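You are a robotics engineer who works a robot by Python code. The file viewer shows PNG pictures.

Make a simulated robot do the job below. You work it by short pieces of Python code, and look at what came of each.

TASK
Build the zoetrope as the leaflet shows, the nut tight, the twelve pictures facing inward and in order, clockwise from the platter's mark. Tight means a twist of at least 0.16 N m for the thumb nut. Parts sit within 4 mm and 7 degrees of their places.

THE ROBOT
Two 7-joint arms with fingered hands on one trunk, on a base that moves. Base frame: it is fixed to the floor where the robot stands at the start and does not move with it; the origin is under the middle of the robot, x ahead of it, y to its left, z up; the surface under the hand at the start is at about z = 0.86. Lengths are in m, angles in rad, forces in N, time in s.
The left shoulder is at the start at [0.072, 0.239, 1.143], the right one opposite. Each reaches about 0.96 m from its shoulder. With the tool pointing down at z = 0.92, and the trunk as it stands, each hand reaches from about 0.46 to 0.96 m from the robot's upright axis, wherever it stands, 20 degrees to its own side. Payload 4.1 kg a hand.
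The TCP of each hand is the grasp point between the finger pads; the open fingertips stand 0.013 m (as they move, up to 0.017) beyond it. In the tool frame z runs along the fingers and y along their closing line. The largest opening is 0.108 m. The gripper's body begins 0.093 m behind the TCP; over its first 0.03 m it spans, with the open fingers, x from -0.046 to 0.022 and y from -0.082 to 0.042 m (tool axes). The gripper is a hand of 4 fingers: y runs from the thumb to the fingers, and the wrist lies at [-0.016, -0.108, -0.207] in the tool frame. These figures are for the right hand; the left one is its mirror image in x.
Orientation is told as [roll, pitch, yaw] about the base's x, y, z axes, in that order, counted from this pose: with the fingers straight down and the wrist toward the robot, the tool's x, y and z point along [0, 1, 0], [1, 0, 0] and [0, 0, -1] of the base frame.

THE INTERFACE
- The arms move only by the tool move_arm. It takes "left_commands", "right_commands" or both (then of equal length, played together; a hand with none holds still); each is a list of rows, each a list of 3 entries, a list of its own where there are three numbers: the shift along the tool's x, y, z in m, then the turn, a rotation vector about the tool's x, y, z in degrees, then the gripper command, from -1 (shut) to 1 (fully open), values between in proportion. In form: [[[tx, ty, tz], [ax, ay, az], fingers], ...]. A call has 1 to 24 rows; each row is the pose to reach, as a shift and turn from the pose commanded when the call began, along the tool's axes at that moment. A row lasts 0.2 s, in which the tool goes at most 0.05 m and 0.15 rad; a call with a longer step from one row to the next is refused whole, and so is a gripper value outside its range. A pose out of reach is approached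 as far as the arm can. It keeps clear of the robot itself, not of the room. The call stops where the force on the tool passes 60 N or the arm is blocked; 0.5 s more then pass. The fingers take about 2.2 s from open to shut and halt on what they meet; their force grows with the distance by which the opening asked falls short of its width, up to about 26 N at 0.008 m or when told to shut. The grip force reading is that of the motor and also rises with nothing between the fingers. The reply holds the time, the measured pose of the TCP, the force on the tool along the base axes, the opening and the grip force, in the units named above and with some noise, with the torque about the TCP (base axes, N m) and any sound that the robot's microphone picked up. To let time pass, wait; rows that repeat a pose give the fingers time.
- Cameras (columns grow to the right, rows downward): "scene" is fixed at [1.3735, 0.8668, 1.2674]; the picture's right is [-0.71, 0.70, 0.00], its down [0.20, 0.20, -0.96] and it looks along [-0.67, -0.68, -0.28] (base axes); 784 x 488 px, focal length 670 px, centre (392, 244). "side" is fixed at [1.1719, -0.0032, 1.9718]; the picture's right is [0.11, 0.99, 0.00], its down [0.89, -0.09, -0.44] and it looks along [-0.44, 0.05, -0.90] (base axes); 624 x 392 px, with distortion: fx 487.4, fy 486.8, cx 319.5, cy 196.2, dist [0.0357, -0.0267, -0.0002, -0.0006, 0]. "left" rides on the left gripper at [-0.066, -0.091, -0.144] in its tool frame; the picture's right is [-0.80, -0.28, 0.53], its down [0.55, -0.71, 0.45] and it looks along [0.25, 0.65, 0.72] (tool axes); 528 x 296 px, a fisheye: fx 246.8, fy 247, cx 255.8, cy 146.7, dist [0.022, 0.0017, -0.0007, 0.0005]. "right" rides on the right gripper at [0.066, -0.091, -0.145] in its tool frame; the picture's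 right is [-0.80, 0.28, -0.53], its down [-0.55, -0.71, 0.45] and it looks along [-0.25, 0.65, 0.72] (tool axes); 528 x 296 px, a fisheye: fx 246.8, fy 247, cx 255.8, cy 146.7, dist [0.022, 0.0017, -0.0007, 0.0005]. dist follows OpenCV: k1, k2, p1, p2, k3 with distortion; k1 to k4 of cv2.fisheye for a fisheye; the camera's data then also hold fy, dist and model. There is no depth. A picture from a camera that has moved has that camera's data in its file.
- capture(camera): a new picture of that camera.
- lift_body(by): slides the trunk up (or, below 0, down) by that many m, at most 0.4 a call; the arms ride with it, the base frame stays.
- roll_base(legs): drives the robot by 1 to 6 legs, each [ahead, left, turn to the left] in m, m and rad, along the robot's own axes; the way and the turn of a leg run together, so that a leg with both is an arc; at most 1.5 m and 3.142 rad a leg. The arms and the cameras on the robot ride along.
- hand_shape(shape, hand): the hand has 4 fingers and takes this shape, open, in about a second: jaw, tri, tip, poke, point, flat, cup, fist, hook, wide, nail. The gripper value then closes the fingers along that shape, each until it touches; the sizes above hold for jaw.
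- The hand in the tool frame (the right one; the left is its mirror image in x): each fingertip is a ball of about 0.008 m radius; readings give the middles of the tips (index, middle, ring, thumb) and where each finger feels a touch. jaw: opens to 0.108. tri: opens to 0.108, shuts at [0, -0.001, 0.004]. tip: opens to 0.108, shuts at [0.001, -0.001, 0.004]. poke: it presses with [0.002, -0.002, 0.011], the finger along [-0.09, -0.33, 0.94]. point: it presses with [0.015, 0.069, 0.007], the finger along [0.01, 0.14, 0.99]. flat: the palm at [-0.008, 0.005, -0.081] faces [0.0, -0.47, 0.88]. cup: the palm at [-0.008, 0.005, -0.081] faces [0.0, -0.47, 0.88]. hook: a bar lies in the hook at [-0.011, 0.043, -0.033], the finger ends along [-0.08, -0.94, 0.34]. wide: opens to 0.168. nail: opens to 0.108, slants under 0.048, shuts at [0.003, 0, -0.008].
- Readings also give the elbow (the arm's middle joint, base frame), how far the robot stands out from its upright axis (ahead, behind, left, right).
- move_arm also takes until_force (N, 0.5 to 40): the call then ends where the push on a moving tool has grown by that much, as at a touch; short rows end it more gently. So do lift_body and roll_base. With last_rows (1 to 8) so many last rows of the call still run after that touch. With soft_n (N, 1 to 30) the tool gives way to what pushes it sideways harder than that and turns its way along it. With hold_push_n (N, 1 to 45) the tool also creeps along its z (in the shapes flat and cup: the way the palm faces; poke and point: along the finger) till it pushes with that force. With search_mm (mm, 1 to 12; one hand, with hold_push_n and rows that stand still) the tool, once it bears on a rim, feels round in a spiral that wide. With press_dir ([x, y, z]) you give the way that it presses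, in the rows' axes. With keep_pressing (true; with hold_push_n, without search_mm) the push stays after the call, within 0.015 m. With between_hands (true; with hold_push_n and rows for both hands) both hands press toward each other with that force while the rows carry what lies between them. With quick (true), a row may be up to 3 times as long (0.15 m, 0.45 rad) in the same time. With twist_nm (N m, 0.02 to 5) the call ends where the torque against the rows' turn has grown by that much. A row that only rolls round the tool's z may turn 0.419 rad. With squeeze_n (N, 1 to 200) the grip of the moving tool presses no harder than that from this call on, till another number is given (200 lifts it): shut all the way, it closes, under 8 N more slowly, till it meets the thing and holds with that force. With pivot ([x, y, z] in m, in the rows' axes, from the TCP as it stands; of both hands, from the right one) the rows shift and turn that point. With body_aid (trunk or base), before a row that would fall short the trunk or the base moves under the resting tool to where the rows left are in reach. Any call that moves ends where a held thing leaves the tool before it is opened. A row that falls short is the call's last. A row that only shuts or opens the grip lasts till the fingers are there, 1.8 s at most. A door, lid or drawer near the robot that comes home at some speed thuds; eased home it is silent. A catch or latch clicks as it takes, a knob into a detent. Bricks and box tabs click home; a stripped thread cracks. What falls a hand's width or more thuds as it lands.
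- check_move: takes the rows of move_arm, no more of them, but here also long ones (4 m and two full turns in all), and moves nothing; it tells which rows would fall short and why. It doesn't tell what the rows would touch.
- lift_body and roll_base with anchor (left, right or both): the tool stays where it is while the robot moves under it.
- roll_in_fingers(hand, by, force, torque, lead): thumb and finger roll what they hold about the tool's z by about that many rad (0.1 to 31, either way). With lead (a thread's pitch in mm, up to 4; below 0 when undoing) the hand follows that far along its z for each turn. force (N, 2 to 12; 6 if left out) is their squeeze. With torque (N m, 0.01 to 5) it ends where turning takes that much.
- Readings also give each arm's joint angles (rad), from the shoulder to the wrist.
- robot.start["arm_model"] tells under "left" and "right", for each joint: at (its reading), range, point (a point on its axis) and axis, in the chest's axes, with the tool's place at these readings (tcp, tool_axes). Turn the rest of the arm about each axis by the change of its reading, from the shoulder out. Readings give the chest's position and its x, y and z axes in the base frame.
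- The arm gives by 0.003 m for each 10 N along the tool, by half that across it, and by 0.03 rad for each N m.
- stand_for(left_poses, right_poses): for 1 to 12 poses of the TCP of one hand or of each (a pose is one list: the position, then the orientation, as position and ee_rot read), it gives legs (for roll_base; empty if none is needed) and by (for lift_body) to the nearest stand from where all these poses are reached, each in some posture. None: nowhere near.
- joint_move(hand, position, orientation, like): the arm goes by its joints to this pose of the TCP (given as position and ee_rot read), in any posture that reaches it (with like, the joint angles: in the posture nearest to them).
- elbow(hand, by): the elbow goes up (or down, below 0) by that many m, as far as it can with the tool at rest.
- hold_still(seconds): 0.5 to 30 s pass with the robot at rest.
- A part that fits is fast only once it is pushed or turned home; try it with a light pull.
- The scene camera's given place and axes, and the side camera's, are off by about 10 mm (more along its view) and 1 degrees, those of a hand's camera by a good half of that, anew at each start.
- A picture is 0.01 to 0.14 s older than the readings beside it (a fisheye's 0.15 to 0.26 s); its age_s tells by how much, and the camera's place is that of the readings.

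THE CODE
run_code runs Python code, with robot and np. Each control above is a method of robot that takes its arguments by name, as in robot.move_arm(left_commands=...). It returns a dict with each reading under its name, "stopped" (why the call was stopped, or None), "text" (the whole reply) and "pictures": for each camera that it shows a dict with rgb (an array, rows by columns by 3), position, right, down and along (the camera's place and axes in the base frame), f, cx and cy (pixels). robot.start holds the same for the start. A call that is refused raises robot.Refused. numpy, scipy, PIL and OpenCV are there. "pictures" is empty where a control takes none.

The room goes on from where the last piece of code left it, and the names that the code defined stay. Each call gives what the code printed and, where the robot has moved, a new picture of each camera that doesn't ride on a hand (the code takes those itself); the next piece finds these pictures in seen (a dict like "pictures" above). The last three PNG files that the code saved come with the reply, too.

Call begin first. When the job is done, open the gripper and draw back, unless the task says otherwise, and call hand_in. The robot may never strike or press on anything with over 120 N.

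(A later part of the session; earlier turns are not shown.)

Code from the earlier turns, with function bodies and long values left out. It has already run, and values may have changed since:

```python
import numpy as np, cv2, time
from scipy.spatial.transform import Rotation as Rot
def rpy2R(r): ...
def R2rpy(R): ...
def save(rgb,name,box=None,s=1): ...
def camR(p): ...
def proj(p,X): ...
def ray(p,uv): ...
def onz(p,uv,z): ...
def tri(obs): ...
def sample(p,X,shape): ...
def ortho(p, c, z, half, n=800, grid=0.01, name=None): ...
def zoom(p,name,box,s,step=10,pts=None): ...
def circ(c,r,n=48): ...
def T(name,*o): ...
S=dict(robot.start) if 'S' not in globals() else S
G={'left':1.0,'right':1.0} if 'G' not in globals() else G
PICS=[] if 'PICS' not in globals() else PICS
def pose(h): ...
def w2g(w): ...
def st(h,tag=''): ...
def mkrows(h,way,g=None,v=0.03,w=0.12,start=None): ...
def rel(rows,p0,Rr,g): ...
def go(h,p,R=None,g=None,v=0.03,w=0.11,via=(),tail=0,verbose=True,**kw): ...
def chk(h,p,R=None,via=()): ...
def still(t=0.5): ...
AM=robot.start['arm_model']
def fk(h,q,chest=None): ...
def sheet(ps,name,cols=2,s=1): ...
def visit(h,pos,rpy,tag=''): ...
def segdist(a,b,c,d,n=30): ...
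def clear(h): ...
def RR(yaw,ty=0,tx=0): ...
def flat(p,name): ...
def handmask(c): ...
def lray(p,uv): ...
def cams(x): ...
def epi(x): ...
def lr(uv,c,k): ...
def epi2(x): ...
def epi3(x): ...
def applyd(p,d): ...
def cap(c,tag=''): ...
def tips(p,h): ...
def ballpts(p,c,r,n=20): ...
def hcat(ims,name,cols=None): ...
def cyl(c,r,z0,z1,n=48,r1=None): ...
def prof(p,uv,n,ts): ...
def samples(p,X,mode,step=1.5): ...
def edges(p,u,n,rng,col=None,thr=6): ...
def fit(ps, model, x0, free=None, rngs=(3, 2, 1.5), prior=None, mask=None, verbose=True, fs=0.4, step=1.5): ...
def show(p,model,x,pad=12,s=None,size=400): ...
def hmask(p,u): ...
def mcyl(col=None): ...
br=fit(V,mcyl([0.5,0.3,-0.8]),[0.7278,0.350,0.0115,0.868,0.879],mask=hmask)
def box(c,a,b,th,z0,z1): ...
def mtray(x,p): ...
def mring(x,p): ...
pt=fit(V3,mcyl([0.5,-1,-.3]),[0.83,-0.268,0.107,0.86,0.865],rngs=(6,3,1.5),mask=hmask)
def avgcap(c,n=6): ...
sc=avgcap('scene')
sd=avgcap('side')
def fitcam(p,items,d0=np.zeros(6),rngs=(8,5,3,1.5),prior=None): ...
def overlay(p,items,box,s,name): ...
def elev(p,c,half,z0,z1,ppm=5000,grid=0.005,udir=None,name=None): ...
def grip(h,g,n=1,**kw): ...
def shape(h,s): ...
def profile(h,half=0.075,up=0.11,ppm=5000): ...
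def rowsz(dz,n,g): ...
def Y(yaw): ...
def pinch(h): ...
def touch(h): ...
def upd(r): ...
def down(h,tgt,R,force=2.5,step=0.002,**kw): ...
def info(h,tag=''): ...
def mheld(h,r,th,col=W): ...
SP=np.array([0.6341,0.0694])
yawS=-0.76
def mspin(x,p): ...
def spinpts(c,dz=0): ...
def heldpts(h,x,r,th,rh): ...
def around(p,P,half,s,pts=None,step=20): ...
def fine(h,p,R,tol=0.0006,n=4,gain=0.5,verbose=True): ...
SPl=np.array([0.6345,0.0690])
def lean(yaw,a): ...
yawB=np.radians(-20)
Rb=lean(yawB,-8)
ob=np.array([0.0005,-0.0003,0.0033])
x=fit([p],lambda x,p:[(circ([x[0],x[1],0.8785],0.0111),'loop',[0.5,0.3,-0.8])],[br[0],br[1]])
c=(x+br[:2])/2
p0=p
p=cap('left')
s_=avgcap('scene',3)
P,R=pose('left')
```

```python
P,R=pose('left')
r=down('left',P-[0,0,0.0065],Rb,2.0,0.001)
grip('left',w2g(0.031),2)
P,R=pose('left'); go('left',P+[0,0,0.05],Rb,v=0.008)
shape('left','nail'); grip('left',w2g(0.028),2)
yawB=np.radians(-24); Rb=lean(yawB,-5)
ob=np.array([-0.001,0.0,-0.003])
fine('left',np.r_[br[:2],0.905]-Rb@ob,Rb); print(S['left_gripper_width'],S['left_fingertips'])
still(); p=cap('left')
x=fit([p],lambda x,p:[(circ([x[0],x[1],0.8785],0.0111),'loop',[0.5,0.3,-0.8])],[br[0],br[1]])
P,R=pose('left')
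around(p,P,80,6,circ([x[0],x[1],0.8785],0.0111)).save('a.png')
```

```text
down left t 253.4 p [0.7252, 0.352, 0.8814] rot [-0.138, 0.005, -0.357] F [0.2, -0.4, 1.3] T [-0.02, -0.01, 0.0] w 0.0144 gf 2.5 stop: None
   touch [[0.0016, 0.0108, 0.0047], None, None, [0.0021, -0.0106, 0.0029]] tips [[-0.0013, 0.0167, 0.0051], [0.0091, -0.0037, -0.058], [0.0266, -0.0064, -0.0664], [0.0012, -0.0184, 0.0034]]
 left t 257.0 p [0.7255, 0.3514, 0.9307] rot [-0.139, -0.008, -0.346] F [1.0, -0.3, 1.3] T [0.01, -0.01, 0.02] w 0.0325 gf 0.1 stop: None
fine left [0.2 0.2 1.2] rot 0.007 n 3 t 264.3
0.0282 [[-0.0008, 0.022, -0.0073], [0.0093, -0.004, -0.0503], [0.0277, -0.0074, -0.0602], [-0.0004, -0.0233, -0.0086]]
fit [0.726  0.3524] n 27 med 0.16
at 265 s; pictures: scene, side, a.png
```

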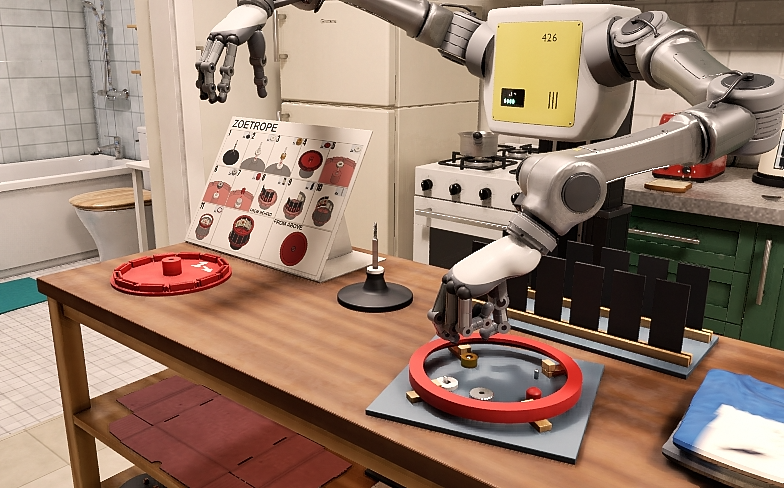

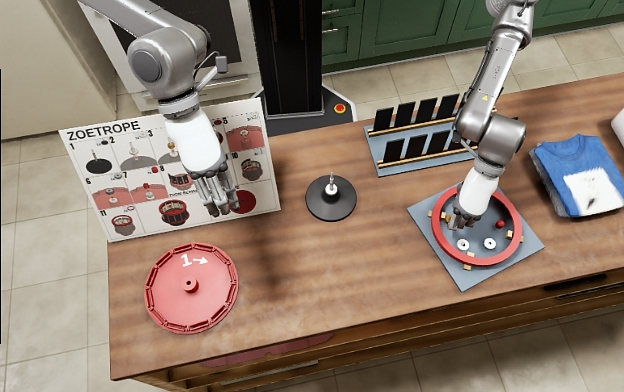

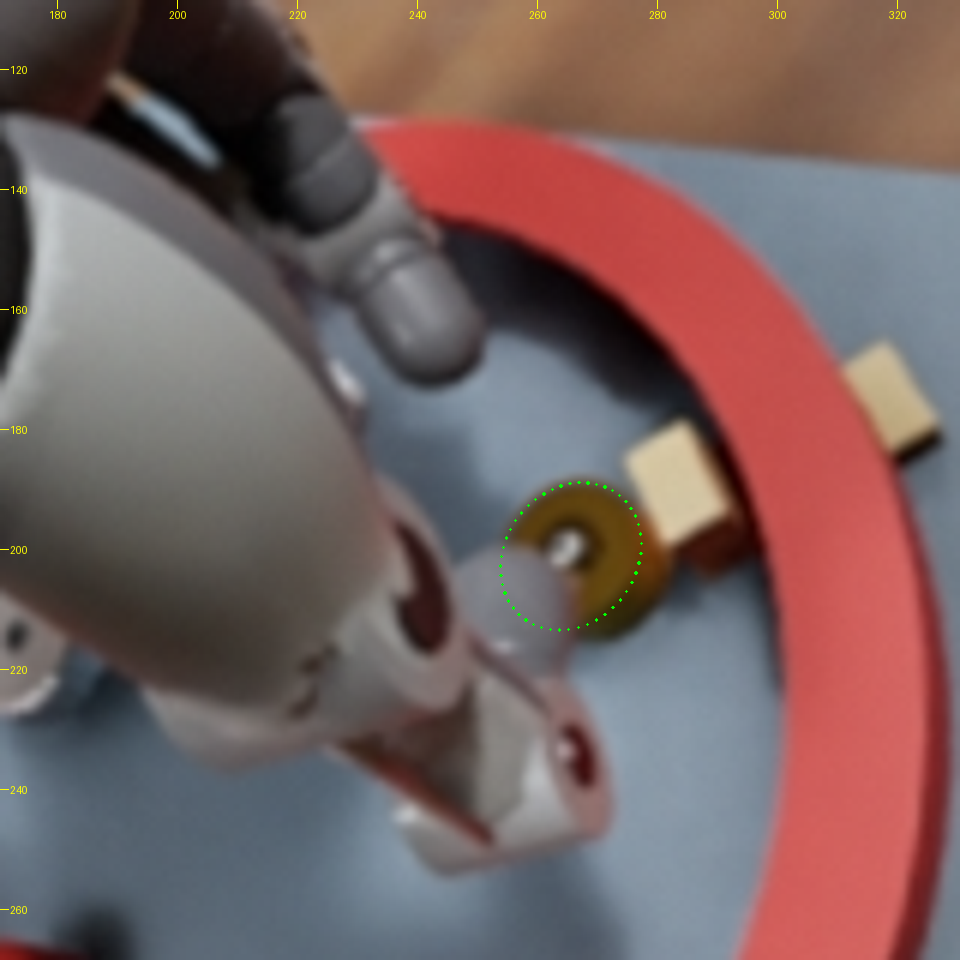

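```python
c=np.array([0.7263,0.3520])
r=down('left',np.r_[c,0.868]-Rb@ob,Rb,2.0,0.0016)
P,R=pose('left'); print('centre at',P+R@ob,c)
if np.linalg.norm((P+R@ob)[:2]-c)<0.0025 and P[2]<0.872:
    grip('left',G['left'],3,hold_push_n=2.5)
    grip('left',-1,6,hold_push_n=2.5,squeeze_n=6); info('left','shut')
    P,R=pose('left'); go('left',P+[0,0,0.007],R,v=0.002); info('left')
    for i in range(2): still(1.5); info('left')
p=cap('left'); s_=avgcap('scene',3); P,R=pose('left')
hcat([around(p,P,50,7),around(s_,P,35,10)],'a.png')
```

```text
down left t 270.0 p [0.7267, 0.3525, 0.8689] rot [-0.087, -0.002, -0.416] F [0.7, -0.1, 0.4] T [0.01, -0.02, -0.01] w 0.0282 gf 0.1 stop: stopped in row 24 (left hand): the force on the tool changed by as much as was asked; the commanded pose now lies on the row's line, as far along as the tool got
   touch [[-0.0054, 0.0198, 0.0014], None, None, None] tips [[-0.002, 0.0223, -0.0071], [0.0093, -0.004, -0.0503], [0.0277, -0.0074, -0.0602], [-0.0004, -0.0233, -0.0086]]
centre at [0.7264 0.3518 0.872 ] [0.7263 0.352 ]
shut left t 272.9 p [0.7267, 0.3516, 0.8674] rot [-0.087, -0.002, -0.416] F [0.5, -1.1, 1.9] T [0.01, -0.01, -0.04] w 0.0187 gf 5.9 stop: None
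   touch [[-0.0029, 0.0124, -0.0057], None, None, [0.0, -0.0097, -0.0088]] tips [[-0.0021, 0.0177, -0.007], [-0.0015, -0.0165, -0.0095]]
 left t 274.0 p [0.7261, 0.352, 0.8739] rot [-0.087, -0.001, -0.417] F [0.1, -1.0, -0.3] T [0.0, 0.0, -0.02] w 0.0186 gf 5.9 stop: None
 left t 274.0 p [0.7261, 0.352, 0.8739] rot [-0.087, -0.001, -0.417] F [0.1, -1.0, -0.3] T [0.0, 0.0, -0.02] w 0.0186 gf 5.9 stop: None
   touch [[-0.0028, 0.0124, -0.0087], None, None, [0.0003, -0.0096, -0.0089]] tips [[-0.0021, 0.0177, -0.007], [-0.0015, -0.0165, -0.0095]]
 left t 275.5 p [0.7262, 0.3522, 0.8739] rot [-0.087, -0.001, -0.416] F [0.2, 0.0, -0.2] T [-0.01, -0.01, -0.01] w 0.0186 gf 5.8 stop: None
   touch [[-0.0032, 0.012, -0.0083], None, None, [-0.0002, -0.0104, -0.0087]] tips [[-0.0021, 0.0177, -0.007], [-0.0015, -0.0165, -0.0095]]
 left t 277.0 p [0.7262, 0.3522, 0.8738] rot [-0.087, -0.001, -0.416] F [-0.7, -0.8, 0.1] T [-0.02, -0.01, 0.01] w 0.0186 gf 5.4 stop: None
   touch [[-0.0026, 0.012, -0.0076], None, None, [0.0001, -0.0101, -0.0094]] tips [[-0.0021, 0.0177, -0.007], [-0.0015, -0.0165, -0.0095]]
at 277 s; pictures: scene, side, a.png
```

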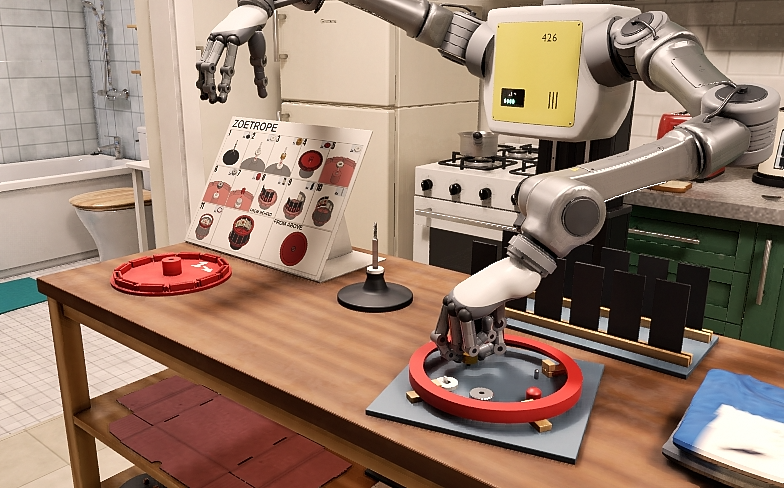

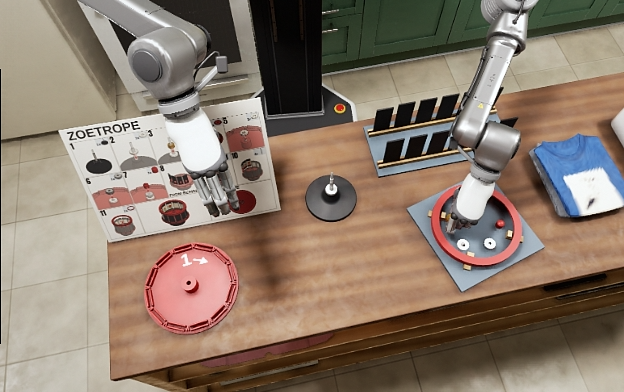

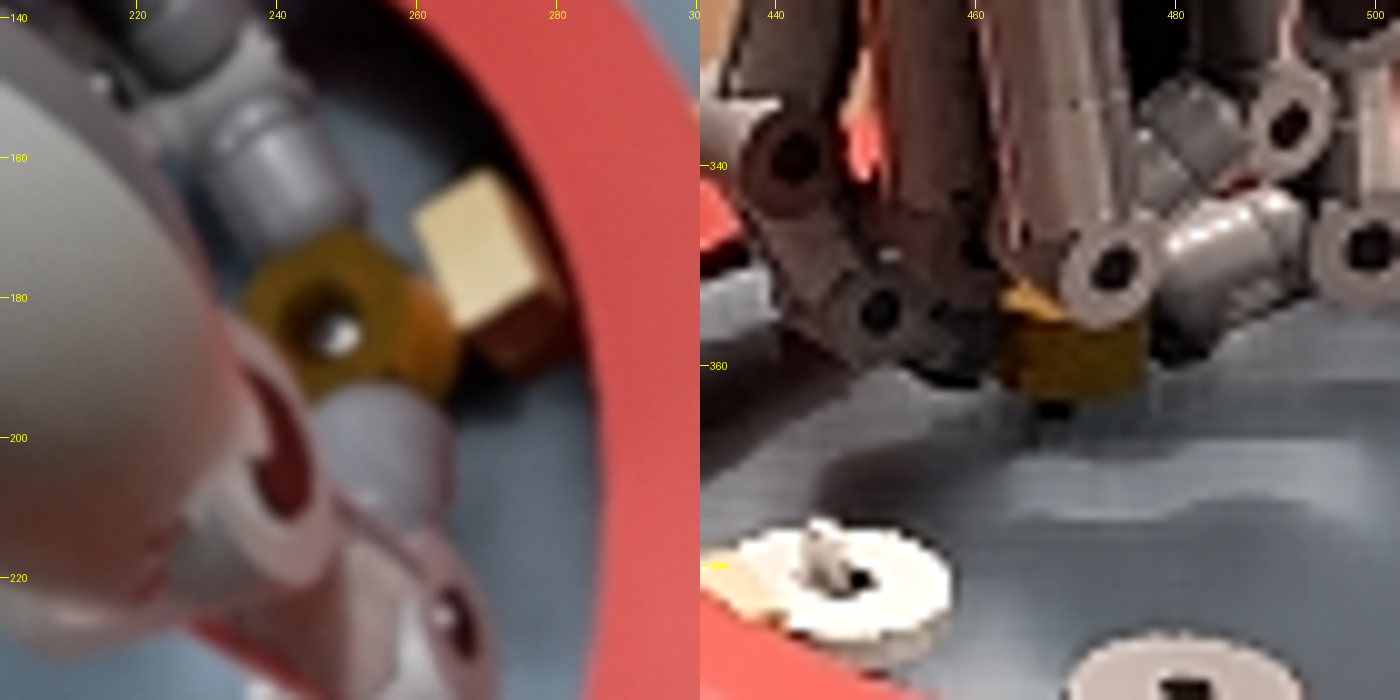

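```python
P,R=pose('left')
Rt=lean(yawS,-5)
osp=np.array([-0.001,0.001,-0.0045])
go('left',P+[0,0,0.03],Rb,v=0.005,verbose=False)
go('left',np.r_[SPl,1.03]-Rt@osp,Rt,via=[([0.72,0.33,1.03],Rb)],v=0.025,w=0.09)
fine('left',np.r_[SPl,1.007]-Rt@osp,Rt); info('left')
still(); p=cap('left'); s_=avgcap('scene',3)
b=fit([p],mspin,[SP[0],SP[1],0],mask=hmask)
msp=mheld('left',0.0111,0.012,None)
xs=fit([p,s_],msp,[*osp,0,np.radians(5)],free=[0,1,2],rngs=(2,1.5),prior=[.001]*5)
P,R=pose('left'); c=P+R@xs[:3]; print('spacer',c,'spindle',b)
pts=np.r_[spinpts(b[:2],b[2]),heldpts('left',xs,0.0111,0.012,0.005)]
hcat([around(p,P-[0,0,0.02],50,7,pts),around(s_,P-[0,0,0.01],29,12,np.r_[spinpts(SP),heldpts('left',xs,0.0111,0.012,0.005)])],'a.png')
```

```text
left t 282.6 p [0.6336, 0.0715, 1.024] rot [-0.084, -0.003, -0.759] F [-0.3, 0.4, 0.2] T [0.02, 0.02, -0.03] w 0.0174 gf 6.4 stop: None
fine left [ 0.6 -0.6 -0.6] rot 0.011 n 3 t 287.4
 left t 287.4 p [0.6348, 0.0695, 1.0018] rot [-0.087, 0.006, -0.751] F [-0.3, 0.6, -0.4] T [0.0, -0.01, 0.0] w 0.017 gf 6.0 stop: None
   touch [[-0.0031, 0.0111, -0.0079], None, None, [0.0006, -0.0103, -0.0094]] tips [[-0.0021, 0.0177, -0.007], [-0.001, -0.0166, -0.0085]]
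fit [0.6326 0.068  0.    ] n 153 med 0.18
fit [-0.002  -0.0007 -0.0041  0.      0.0873] n 84 med 0.43
spacer [0.6333 0.0687 1.0061] spindle [0.6326 0.068  0.    ]
at 288 s; pictures: scene, side, a.png
```

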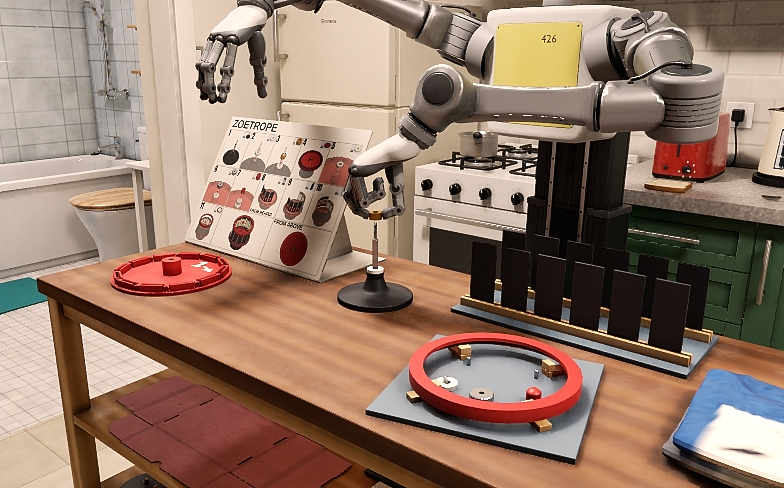

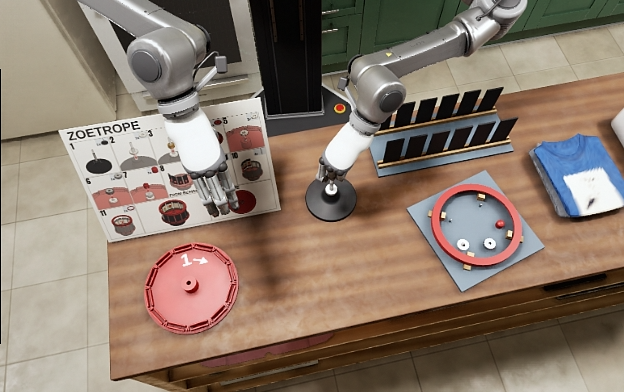

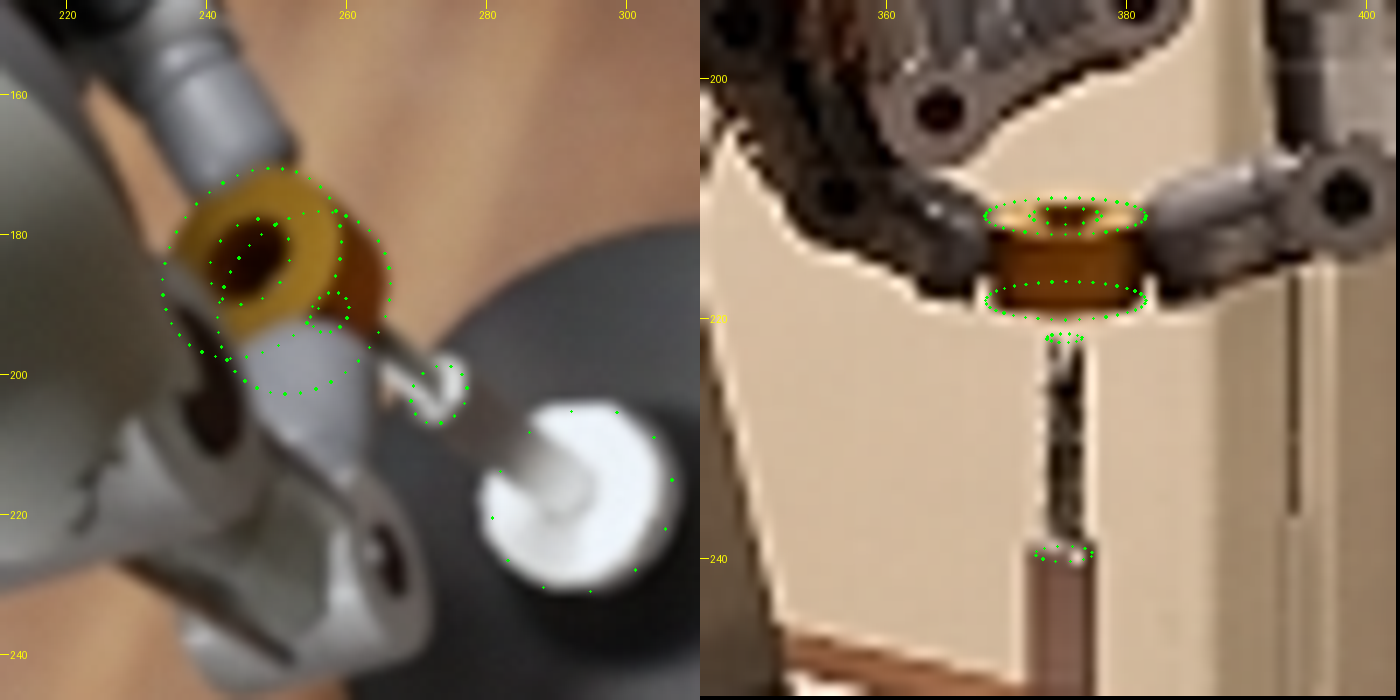

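```python
osp=xs[:3].copy()
def slide(h,off,R,zs,c,force=2.0,tries=4,step=0.0015):
    # lower the held part; at a side force, shift with it
    c=np.array(c,float)
    for k in range(tries):
        r=down(h,np.r_[c,zs]-R@off,R,force,step)
        P,R1=pose(h)
        if not r['stopped']: return True
        still(0.6); F=np.array(S[h+'_mean force']); print('   F',F,'at',P+R1@off)
        if F[2]>1.2: return False
        c=(P+R1@off)[:2]+np.clip(F[:2]*0.0006,-0.001,0.001)
    return False
ok=slide('left',osp,Rt,0.975,[0.6332,0.0684]); 
if ok: ok=slide('left',osp,Rt,0.945,[0.6335,0.0686])
still(); p=cap('left'); s_=avgcap('scene',3); info('left'); P,R=pose('left'); print(S['left_mean force'])
hcat([around(p,P+[0,0,0.01],50,7),around(s_,P+[0,0,0.02],35,10)],'a.png',2)
```

```text
down left t 292.6 p [0.6346, 0.071, 0.97] rot [-0.084, 0.004, -0.762] F [0.0, -0.8, -0.1] T [-0.02, 0.0, -0.03] w 0.017 gf 6.2 stop: None
   touch [[-0.0039, 0.0108, -0.0082], None, None, [0.0001, -0.0101, -0.0101]] tips [[-0.0023, 0.016, -0.0081], [0.0089, -0.0028, -0.0638], [0.0275, -0.0048, -0.0716], [-0.001, -0.0156, -0.0088]]
down left t 295.8 p [0.6351, 0.0687, 0.9536] rot [-0.085, -0.007, -0.759] F [-1.0, 0.7, -0.3] T [-0.01, 0.03, 0.01] w 0.0164 gf 6.1 stop: stopped in row 14 (left hand): the force on the tool changed by as much as was asked; the commanded pose now lies on the row's line, as far along as the tool got
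   touch [[-0.0037, 0.0109, -0.0085], None, None, [-0.0006, -0.0113, -0.0088]] tips [[-0.0023, 0.016, -0.0081], [0.0089, -0.0028, -0.0638], [0.0275, -0.0048, -0.0716], [-0.0014, -0.0176, -0.0092]]
   F [-1.02  0.69  0.2 ] at [0.6334 0.0681 0.9579]
down left t 298.7 p [0.6339, 0.0689, 0.9417] rot [-0.093, -0.001, -0.76] F [-0.4, 0.3, 1.2] T [0.0, -0.01, -0.01] w 0.017 gf 6.6 stop: None
   touch [[-0.0024, 0.011, -0.0076], None, None, [0.0003, -0.0103, -0.0091]] tips [[-0.0023, 0.016, -0.0081], [0.0089, -0.0028, -0.0638], [0.0275, -0.0048, -0.0716], [-0.0014, -0.0156, -0.0097]]
 left t 299.2 p [0.6339, 0.0689, 0.9418] rot [-0.093, -0.001, -0.76] F [0.2, 1.0, -0.2] T [0.0, -0.01, -0.01] w 0.0175 gf 6.6 stop: None
   touch [[-0.0036, 0.0116, -0.0081], None, None, [-0.0008, -0.01, -0.009]] tips [[-0.0023, 0.016, -0.0081], [-0.0014, -0.0156, -0.0097]]
[0.19, -0.05, -0.21]
at 299 s; pictures: scene, side, a.png
```

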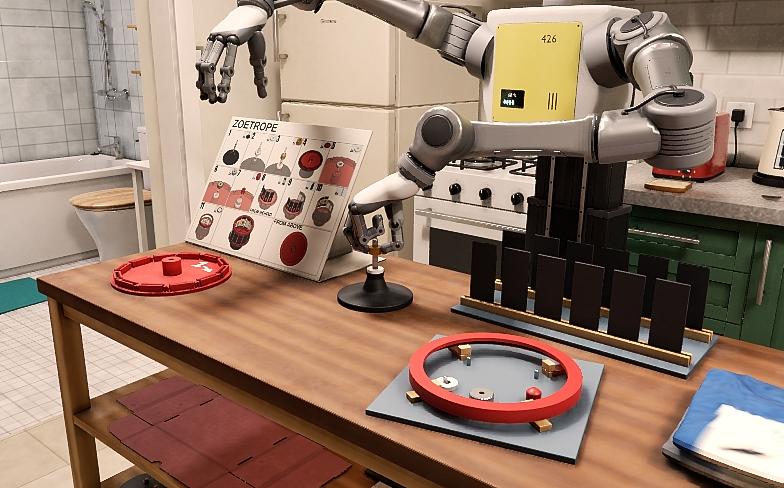

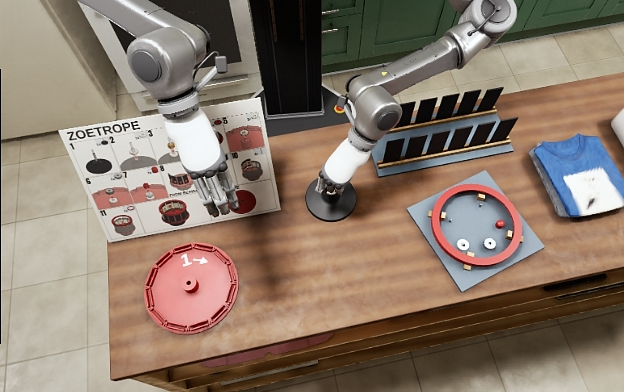

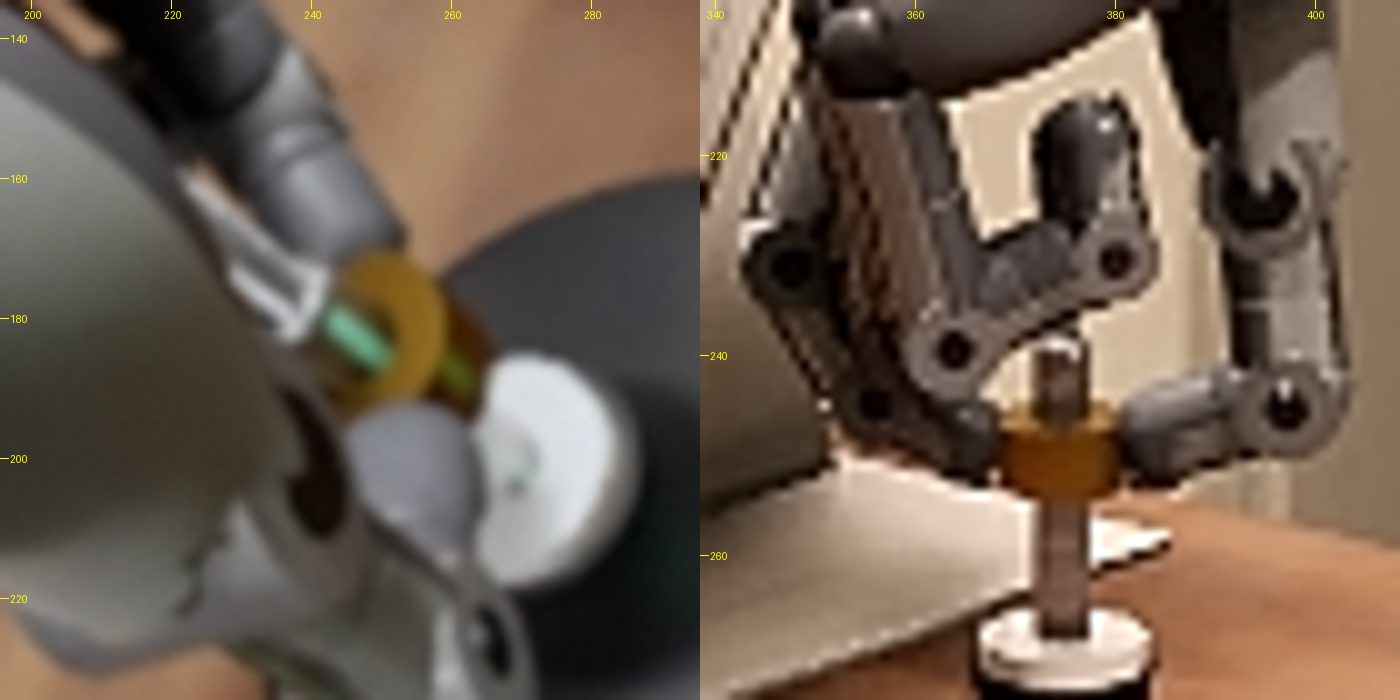

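```python
P,R=pose('left')
ok=slide('left',osp,Rt,0.9215,(P+R@osp)[:2],force=2.5,step=0.0012)
grip('left',w2g(0.034),2); info('left')
P,R=pose('left')
r=down('left',np.r_[P[:2]+Rt[:2,0]*0.004,1.02],Rt,4.0,0.005)
still(); s_=avgcap('scene',3); p=cap('left')
b=fit([p],mspin,[SP[0],SP[1],0],mask=hmask); b=fit([s_],mspin,[SP[0],SP[1],0],free=[0,1])
hcat([elev(s_,SP,0.03,0.86,1.01,5000),around(p,np.r_[SP,0.93],50,7)],'a.png')
```

```text
down left t 303.8 p [0.6328, 0.0685, 0.9177] rot [-0.093, -0.001, -0.76] F [-0.8, 0.9, 0.2] T [-0.03, -0.05, 0.01] w 0.0178 gf 6.3 stop: None
   touch [[-0.0036, 0.0105, -0.0079], None, None, [0.0003, -0.0101, -0.0087]] tips [[-0.0023, 0.016, -0.0081], [0.0089, -0.0028, -0.0638], [0.0275, -0.0048, -0.0716], [-0.0014, -0.0156, -0.0097]]
 left t 305.3 p [0.6345, 0.069, 0.9179] rot [-0.093, -0.001, -0.76] F [-0.3, -0.4, 0.6] T [0.0, -0.03, -0.01] w 0.0342 gf 0.1 stop: None
   touch None tips [[-0.0006, 0.0241, -0.0077], [0.0005, -0.0252, -0.0092]]
down left t 310.0 p [0.6365, 0.071, 1.0191] rot [-0.086, 0.003, -0.761] F [0.7, 0.0, -0.1] T [0.02, 0.01, 0.0] w 0.0342 gf 0.1 stop: None
   touch None tips [[-0.0006, 0.0241, -0.0077], [0.0089, -0.0039, -0.0511], [0.0268, -0.0089, -0.0604], [0.0005, -0.0252, -0.0092]]
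fit [ 0.6335  0.0686 -0.0009] n 159 med 0.22
fit [0.6347 0.0701 0.    ] n 108 med 0.24
at 310 s; pictures: scene, side, a.png
```

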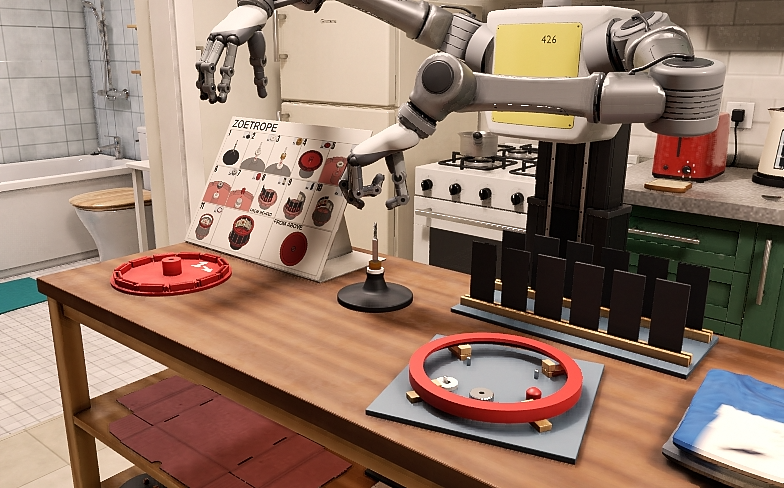

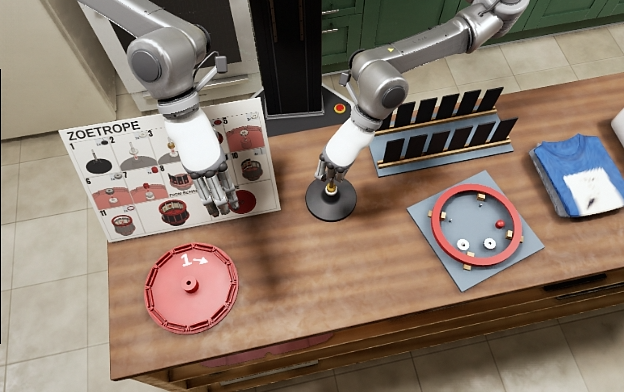

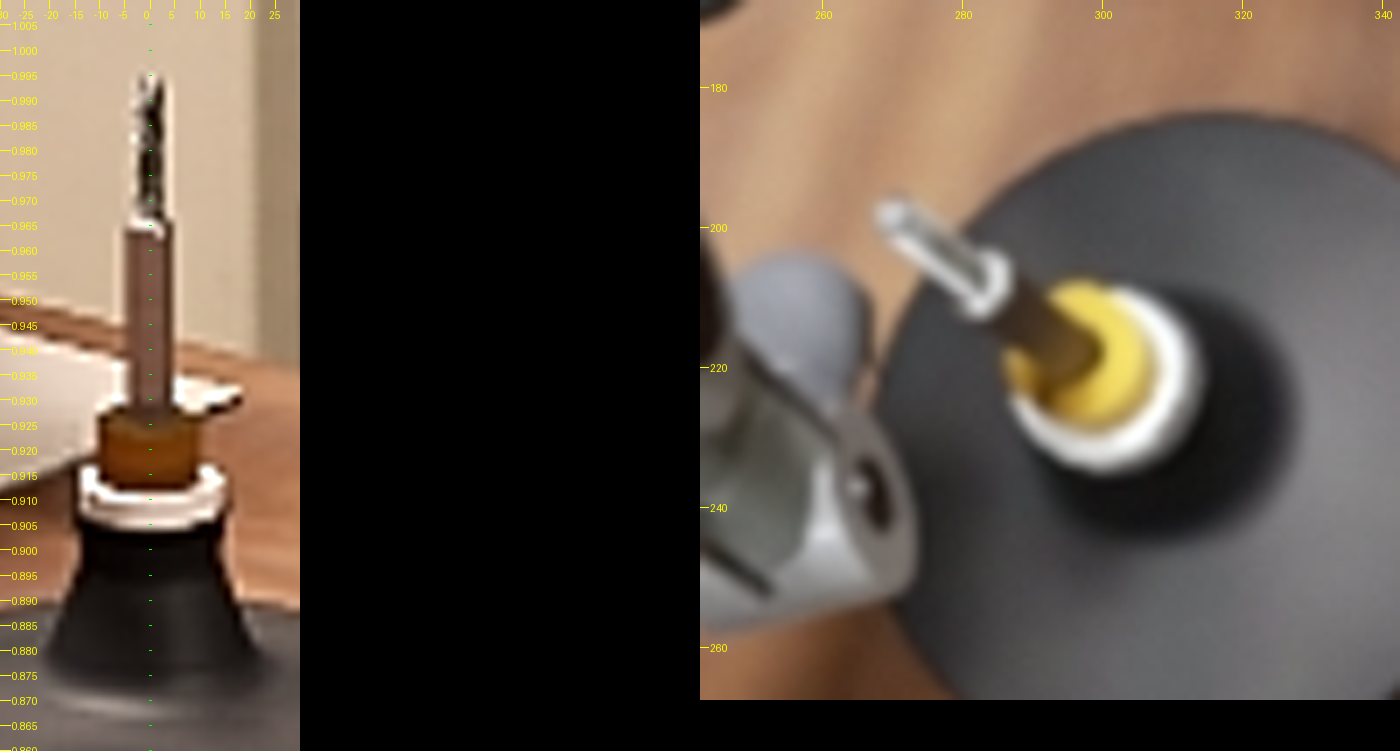

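```python
go('left',[0.72,0.42,1.08],Y(0),via=[([0.66,0.14,1.06],Y(-0.6))])
shape('right','tri'); grip('right',w2g(0.05),2); print(S['right_fingertips'])
L=[]
for pos,rpy in [([0.82,-0.29,1.06],[0,0,0]),([0.83,-0.30,1.0],[0,0,0])]:
    p=visit('right',pos,rpy,'platter'); c=clear('right'); print(c); L.append(p)
    if c.min()<0.105: print('close'); break
r=upd(robot.elbow(hand='right',by=0.1)); print(S['right_elbow'],S['right_joint angles'],clear('right'))
hcat([ortho(p,pt[:2],0.873,0.12,900,0.02) for p in L],'a.png')
```

```text
left t 313.9 p [0.7209, 0.4174, 1.0821] rot [0.001, -0.004, -0.007] F [-0.2, -0.2, -1.1] T [0.03, 0.01, -0.02] w 0.0342 gf 0.1 stop: None
[[0.01, 0.0318, 0.0047], [-0.0098, 0.0313, 0.0046], [-0.0275, -0.0071, -0.0599], [-0.0033, -0.0327, 0.0032]]
60 [0.8218, -0.2906, 1.0608] [0.0, -0.003, 0.002] elbow [0.4188, -0.4255, 1.3418] [1.552, 0.922, -1.777, 1.328, 1.297, -0.714, 0.969]
[0.394 0.251 0.187 0.174 0.236 0.245]
61 [0.8303, -0.2983, 1.0011] [0.0, -0.003, 0.002] elbow [0.4301, -0.4171, 1.3052] [1.454, 0.859, -1.789, 1.225, 1.248, -0.627, 0.974]
[0.387 0.215 0.142 0.13  0.215 0.237]
[0.4487, -0.35, 1.3738] [1.742, 0.717, -2.449, 1.246, 1.468, -0.239, 1.225] [0.393 0.268 0.194 0.165 0.212 0.235]
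at 322 s; pictures: scene, side, a.png
```

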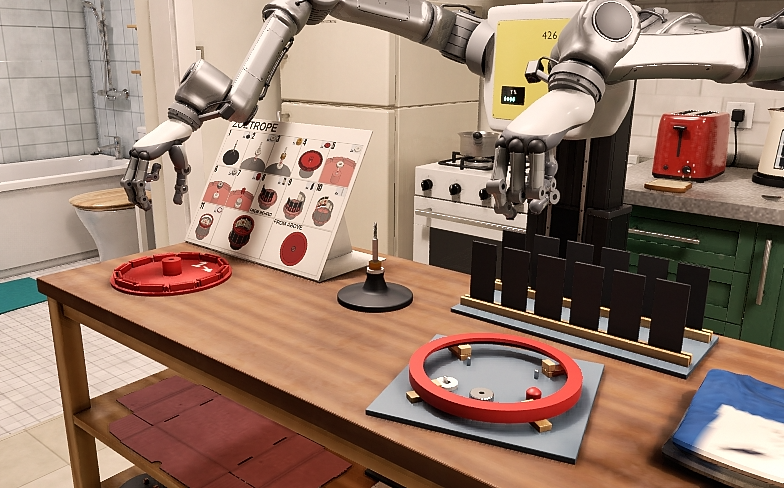

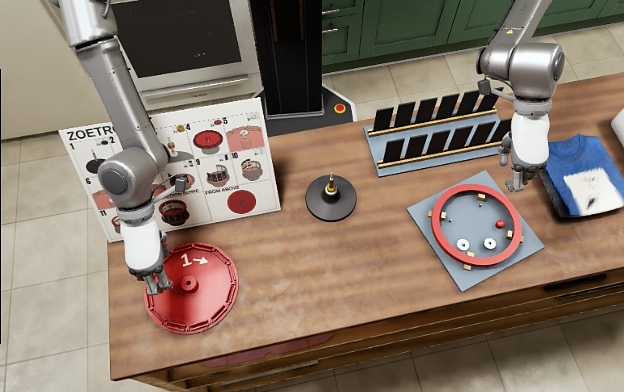

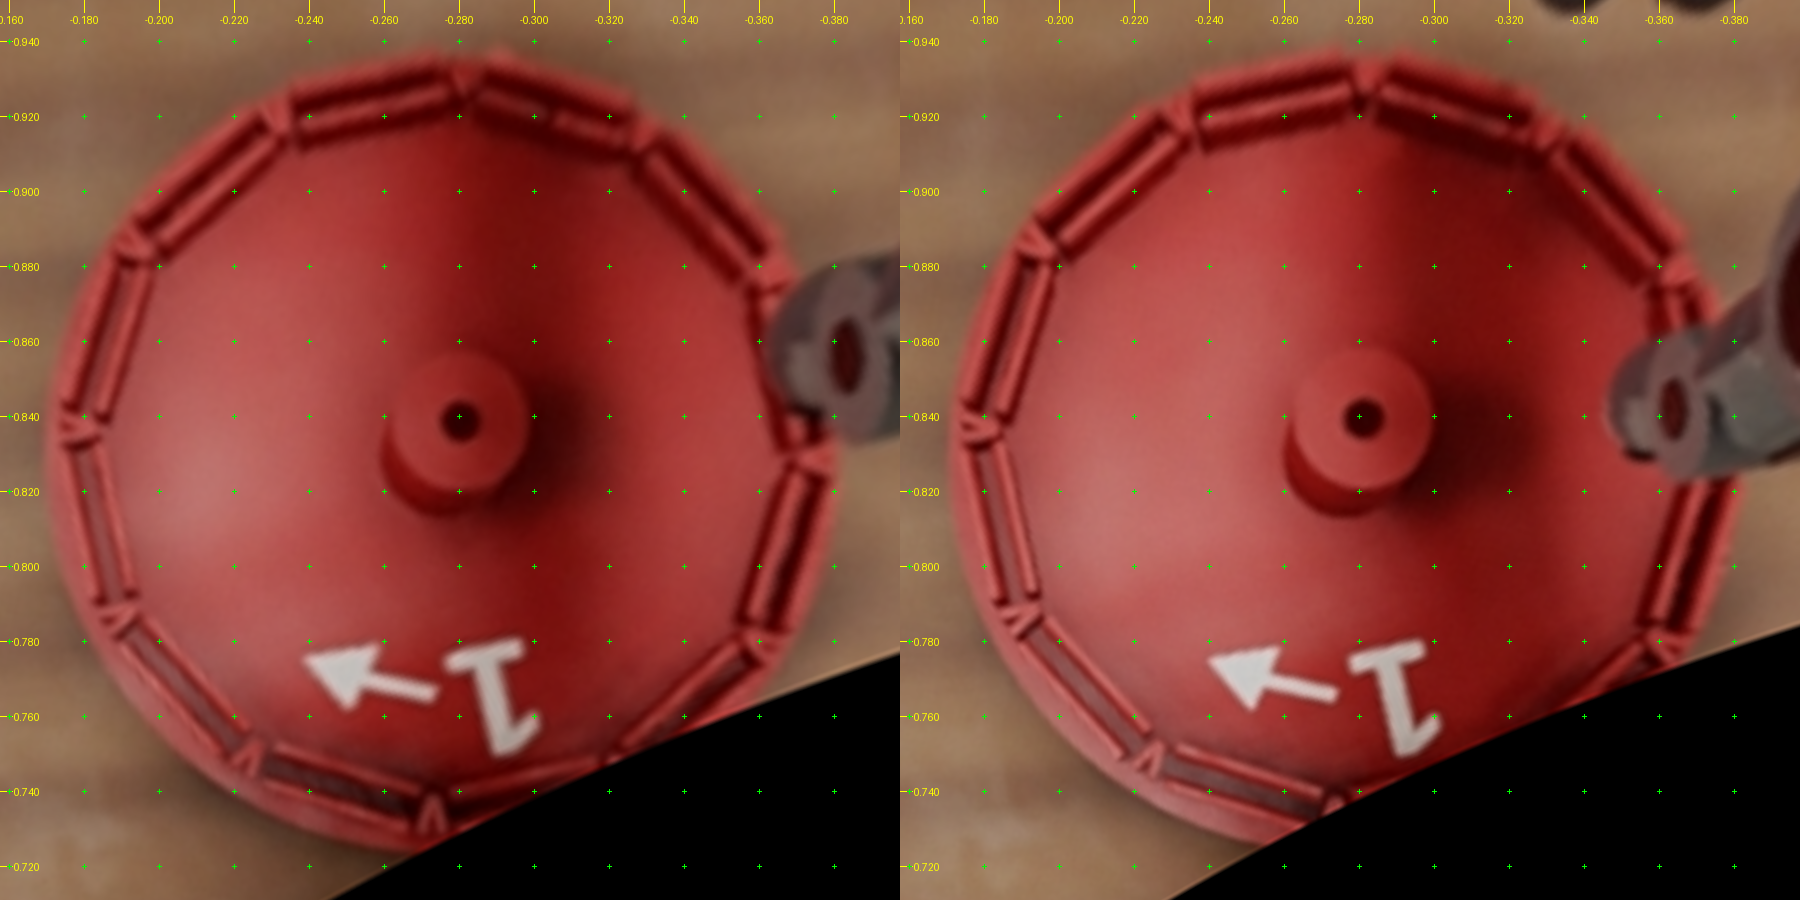

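```python
def mhub(x,p): return [(circ([x[0],x[1],x[2]],x[3],24),'loop',[-1,0,0])]
hb=fit([PICS[i] for i in (22,23,24,25,60,61)],mhub,[0.831,-0.277,0.893,0.005])
for z in (0.96,0.925):
    go('right',[hb[0],hb[1]-0.01*(z>0.95),z],Y(0),v=0.012); print(S['right_elbow'],S['right_joint angles'],clear('right'))
    still(); p=cap('right'); L.append(p)
    if clear('right').min()<0.095: break
h2=fit([p],mhub,hb,free=[0,1])
hcat([ortho(p,pt[:2],0.873,0.12,900,0.02) for p in L[-2:]],'a.png')
```

```text
fit [ 0.8307 -0.2767  0.8952  0.0047] n 91 med 0.19
 right t 323.6 p [0.8297, -0.2858, 0.9614] rot [-0.002, 0.009, -0.002] F [-0.3, 0.5, -0.7] T [-0.04, -0.04, 0.0] w 0.0501 gf 0.1 stop: None
[0.4516, -0.3579, 1.3339] [1.63, 0.712, -2.299, 1.19, 1.421, -0.323, 1.176] [0.383 0.229 0.154 0.135 0.209 0.239]
 right t 325.9 p [0.8292, -0.2757, 0.923] rot [0.0, 0.002, 0.0] F [0.4, 0.8, -0.2] T [0.0, -0.02, 0.0] w 0.0501 gf 0.0 stop: None
[0.4514, -0.3677, 1.2926] [1.491, 0.698, -2.149, 1.126, 1.253, -0.375, 1.218] [0.378 0.191 0.11  0.098 0.206 0.243]
fit [ 0.8291 -0.2767  0.8952  0.0047] n 22 med 0.28
at 326 s; pictures: scene, side, a.png
```

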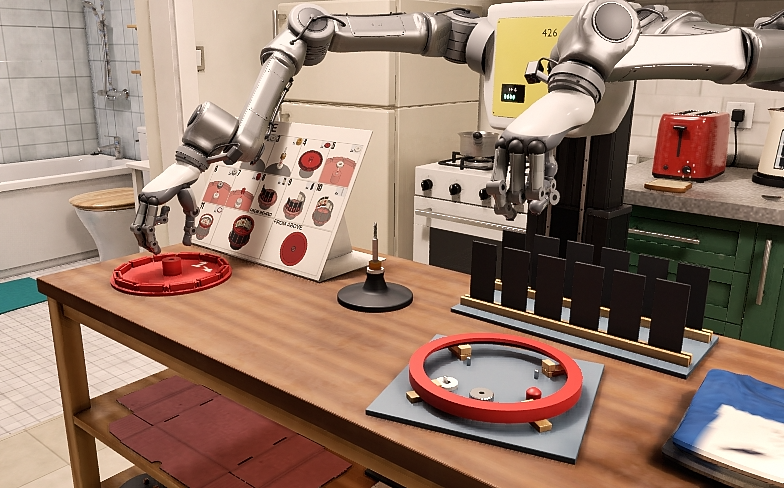

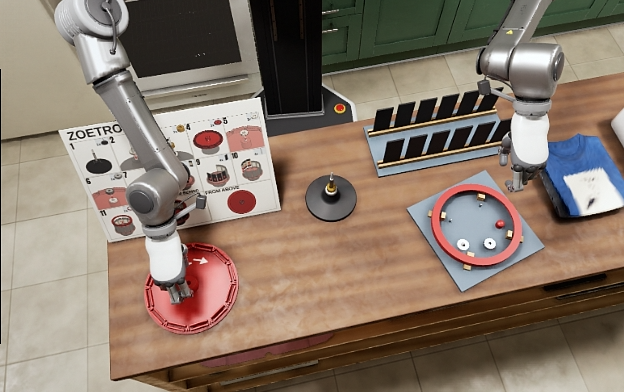

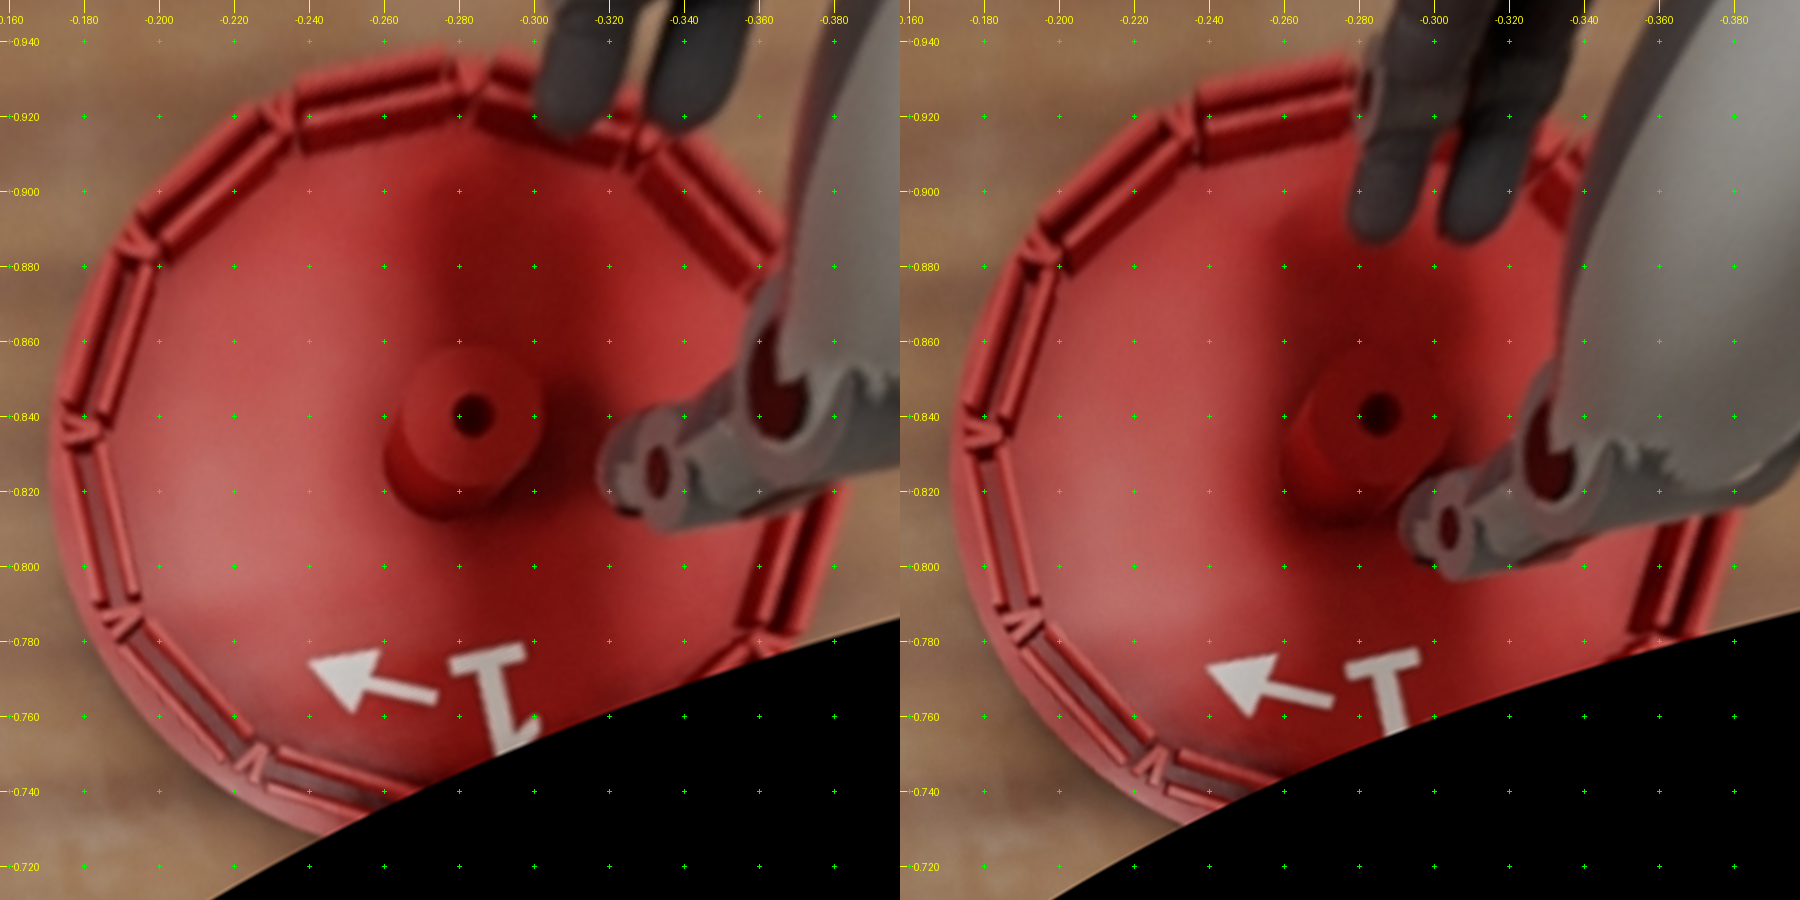

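```python
a=T('leaflet top1',(sc,(232,117)),(sd,(58,130))); b_=T('leaflet top2',(sc,(373,131)),(sd,(260,98))); LB=T('leaflet bot2',(sc,(319.5,281)),(sd,(281,210)))
LT=(a,b_)
from scipy.optimize import minimize
def fkc(h,q,dz=0):
    ch=(np.array(S['chest position'])+[0,0,dz],np.array(S['chest axes']).T)
    pts,axs,tcp,Rt=fk(h,q,ch)
    _,_,t0,Rr0=fk(h,S[h+'_joint angles']); P,R=pose(h)
    o=Rr0.T@(P-t0)
    return pts,tcp+Rt@o,Rt
def best(h,P,R,dz,q0=None):
    q0=np.array(S[h+'_joint angles']) if q0 is None else q0
    def con(q):
        pts,t,Rt=fkc(h,q,dz); return np.r_[t-P,0.2*Rot.from_matrix(Rt.T@R).as_rotvec()]
    def cl(q):
        pts,t,Rt=fkc(h,q,dz); return min(segdist(pts[3],pts[4],*LT,n=60),segdist(pts[4],pts[5],*LT,n=60))
    s=minimize(lambda q:-cl(q),q0,constraints={'type':'eq','fun':con},bounds=[(l+0.05,u-0.05) for l,u in AM[h]['range']],method='SLSQP',options={'maxiter':40,'eps':1e-4})
    return s.x,cl(s.x),np.abs(con(s.x)).max(),fkc(h,s.x,dz)[0][3]
for dz in (0,0.05,0.1):
    for yaw in (0,-0.4):
        print(dz,yaw,*best('right',np.array([0.83,-0.277,0.884]),Y(yaw),dz))
print(clear('right'))
```

```text
leaflet top1 [ 0.5474 -0.4996  1.1213] [[0.7, -0.3], [-0.3, 0.7]]
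leaflet top2 [ 0.5049 -0.0748  1.1229] [[0.1, -0.1], [-0.0, 0.1]]
leaflet bot2 [ 0.6542 -0.0586  0.8625] [[-0.7, 0.3], [0.2, -0.5]]
0 0 [ 1.5209  0.5679 -2.5156  1.0334  1.1005 -0.1208  1.645 ] 0.08571826253921333 5.0074934976329644e-08 [ 0.4632 -0.3261  1.2824]
0 -0.4 [ 1.5509  0.5046 -2.5156  1.0581  1.2552 -0.4085  1.8751] 0.09214733641655025 1.8362341647204516e-09 [ 0.4689 -0.2999  1.2866]
0.05 0 [ 1.4074  0.4935 -2.5156  0.8817  1.1763 -0.0914  1.5801] 0.08484975703930285 2.9122033562423155e-08 [ 0.4605 -0.3126  1.281 ]
0.05 -0.4 [ 1.4349  0.4354 -2.5156  0.9039  1.2895 -0.3809  1.8398] 0.09047041056443753 8.009620744431345e-10 [ 0.4654 -0.2884  1.2844]
0.1 0 [ 1.2736  0.2965 -2.4984  0.4943  2.3076 -0.1976  0.4878] 0.08305623080838363 1.2892180362156225e-07 [ 0.4483 -0.2556  1.2588]
0.1 -0.4 [ 1.2883  0.3246 -2.5156  0.6408  1.5005 -0.3616  1.6255] 0.07907579512116122 2.0229334873889115e-09 [ 0.4507 -0.2648  1.2671]
[0.375 0.189 0.111 0.1   0.209 0.247]
at 326 s; pictures: none, as the robot has not moved
```

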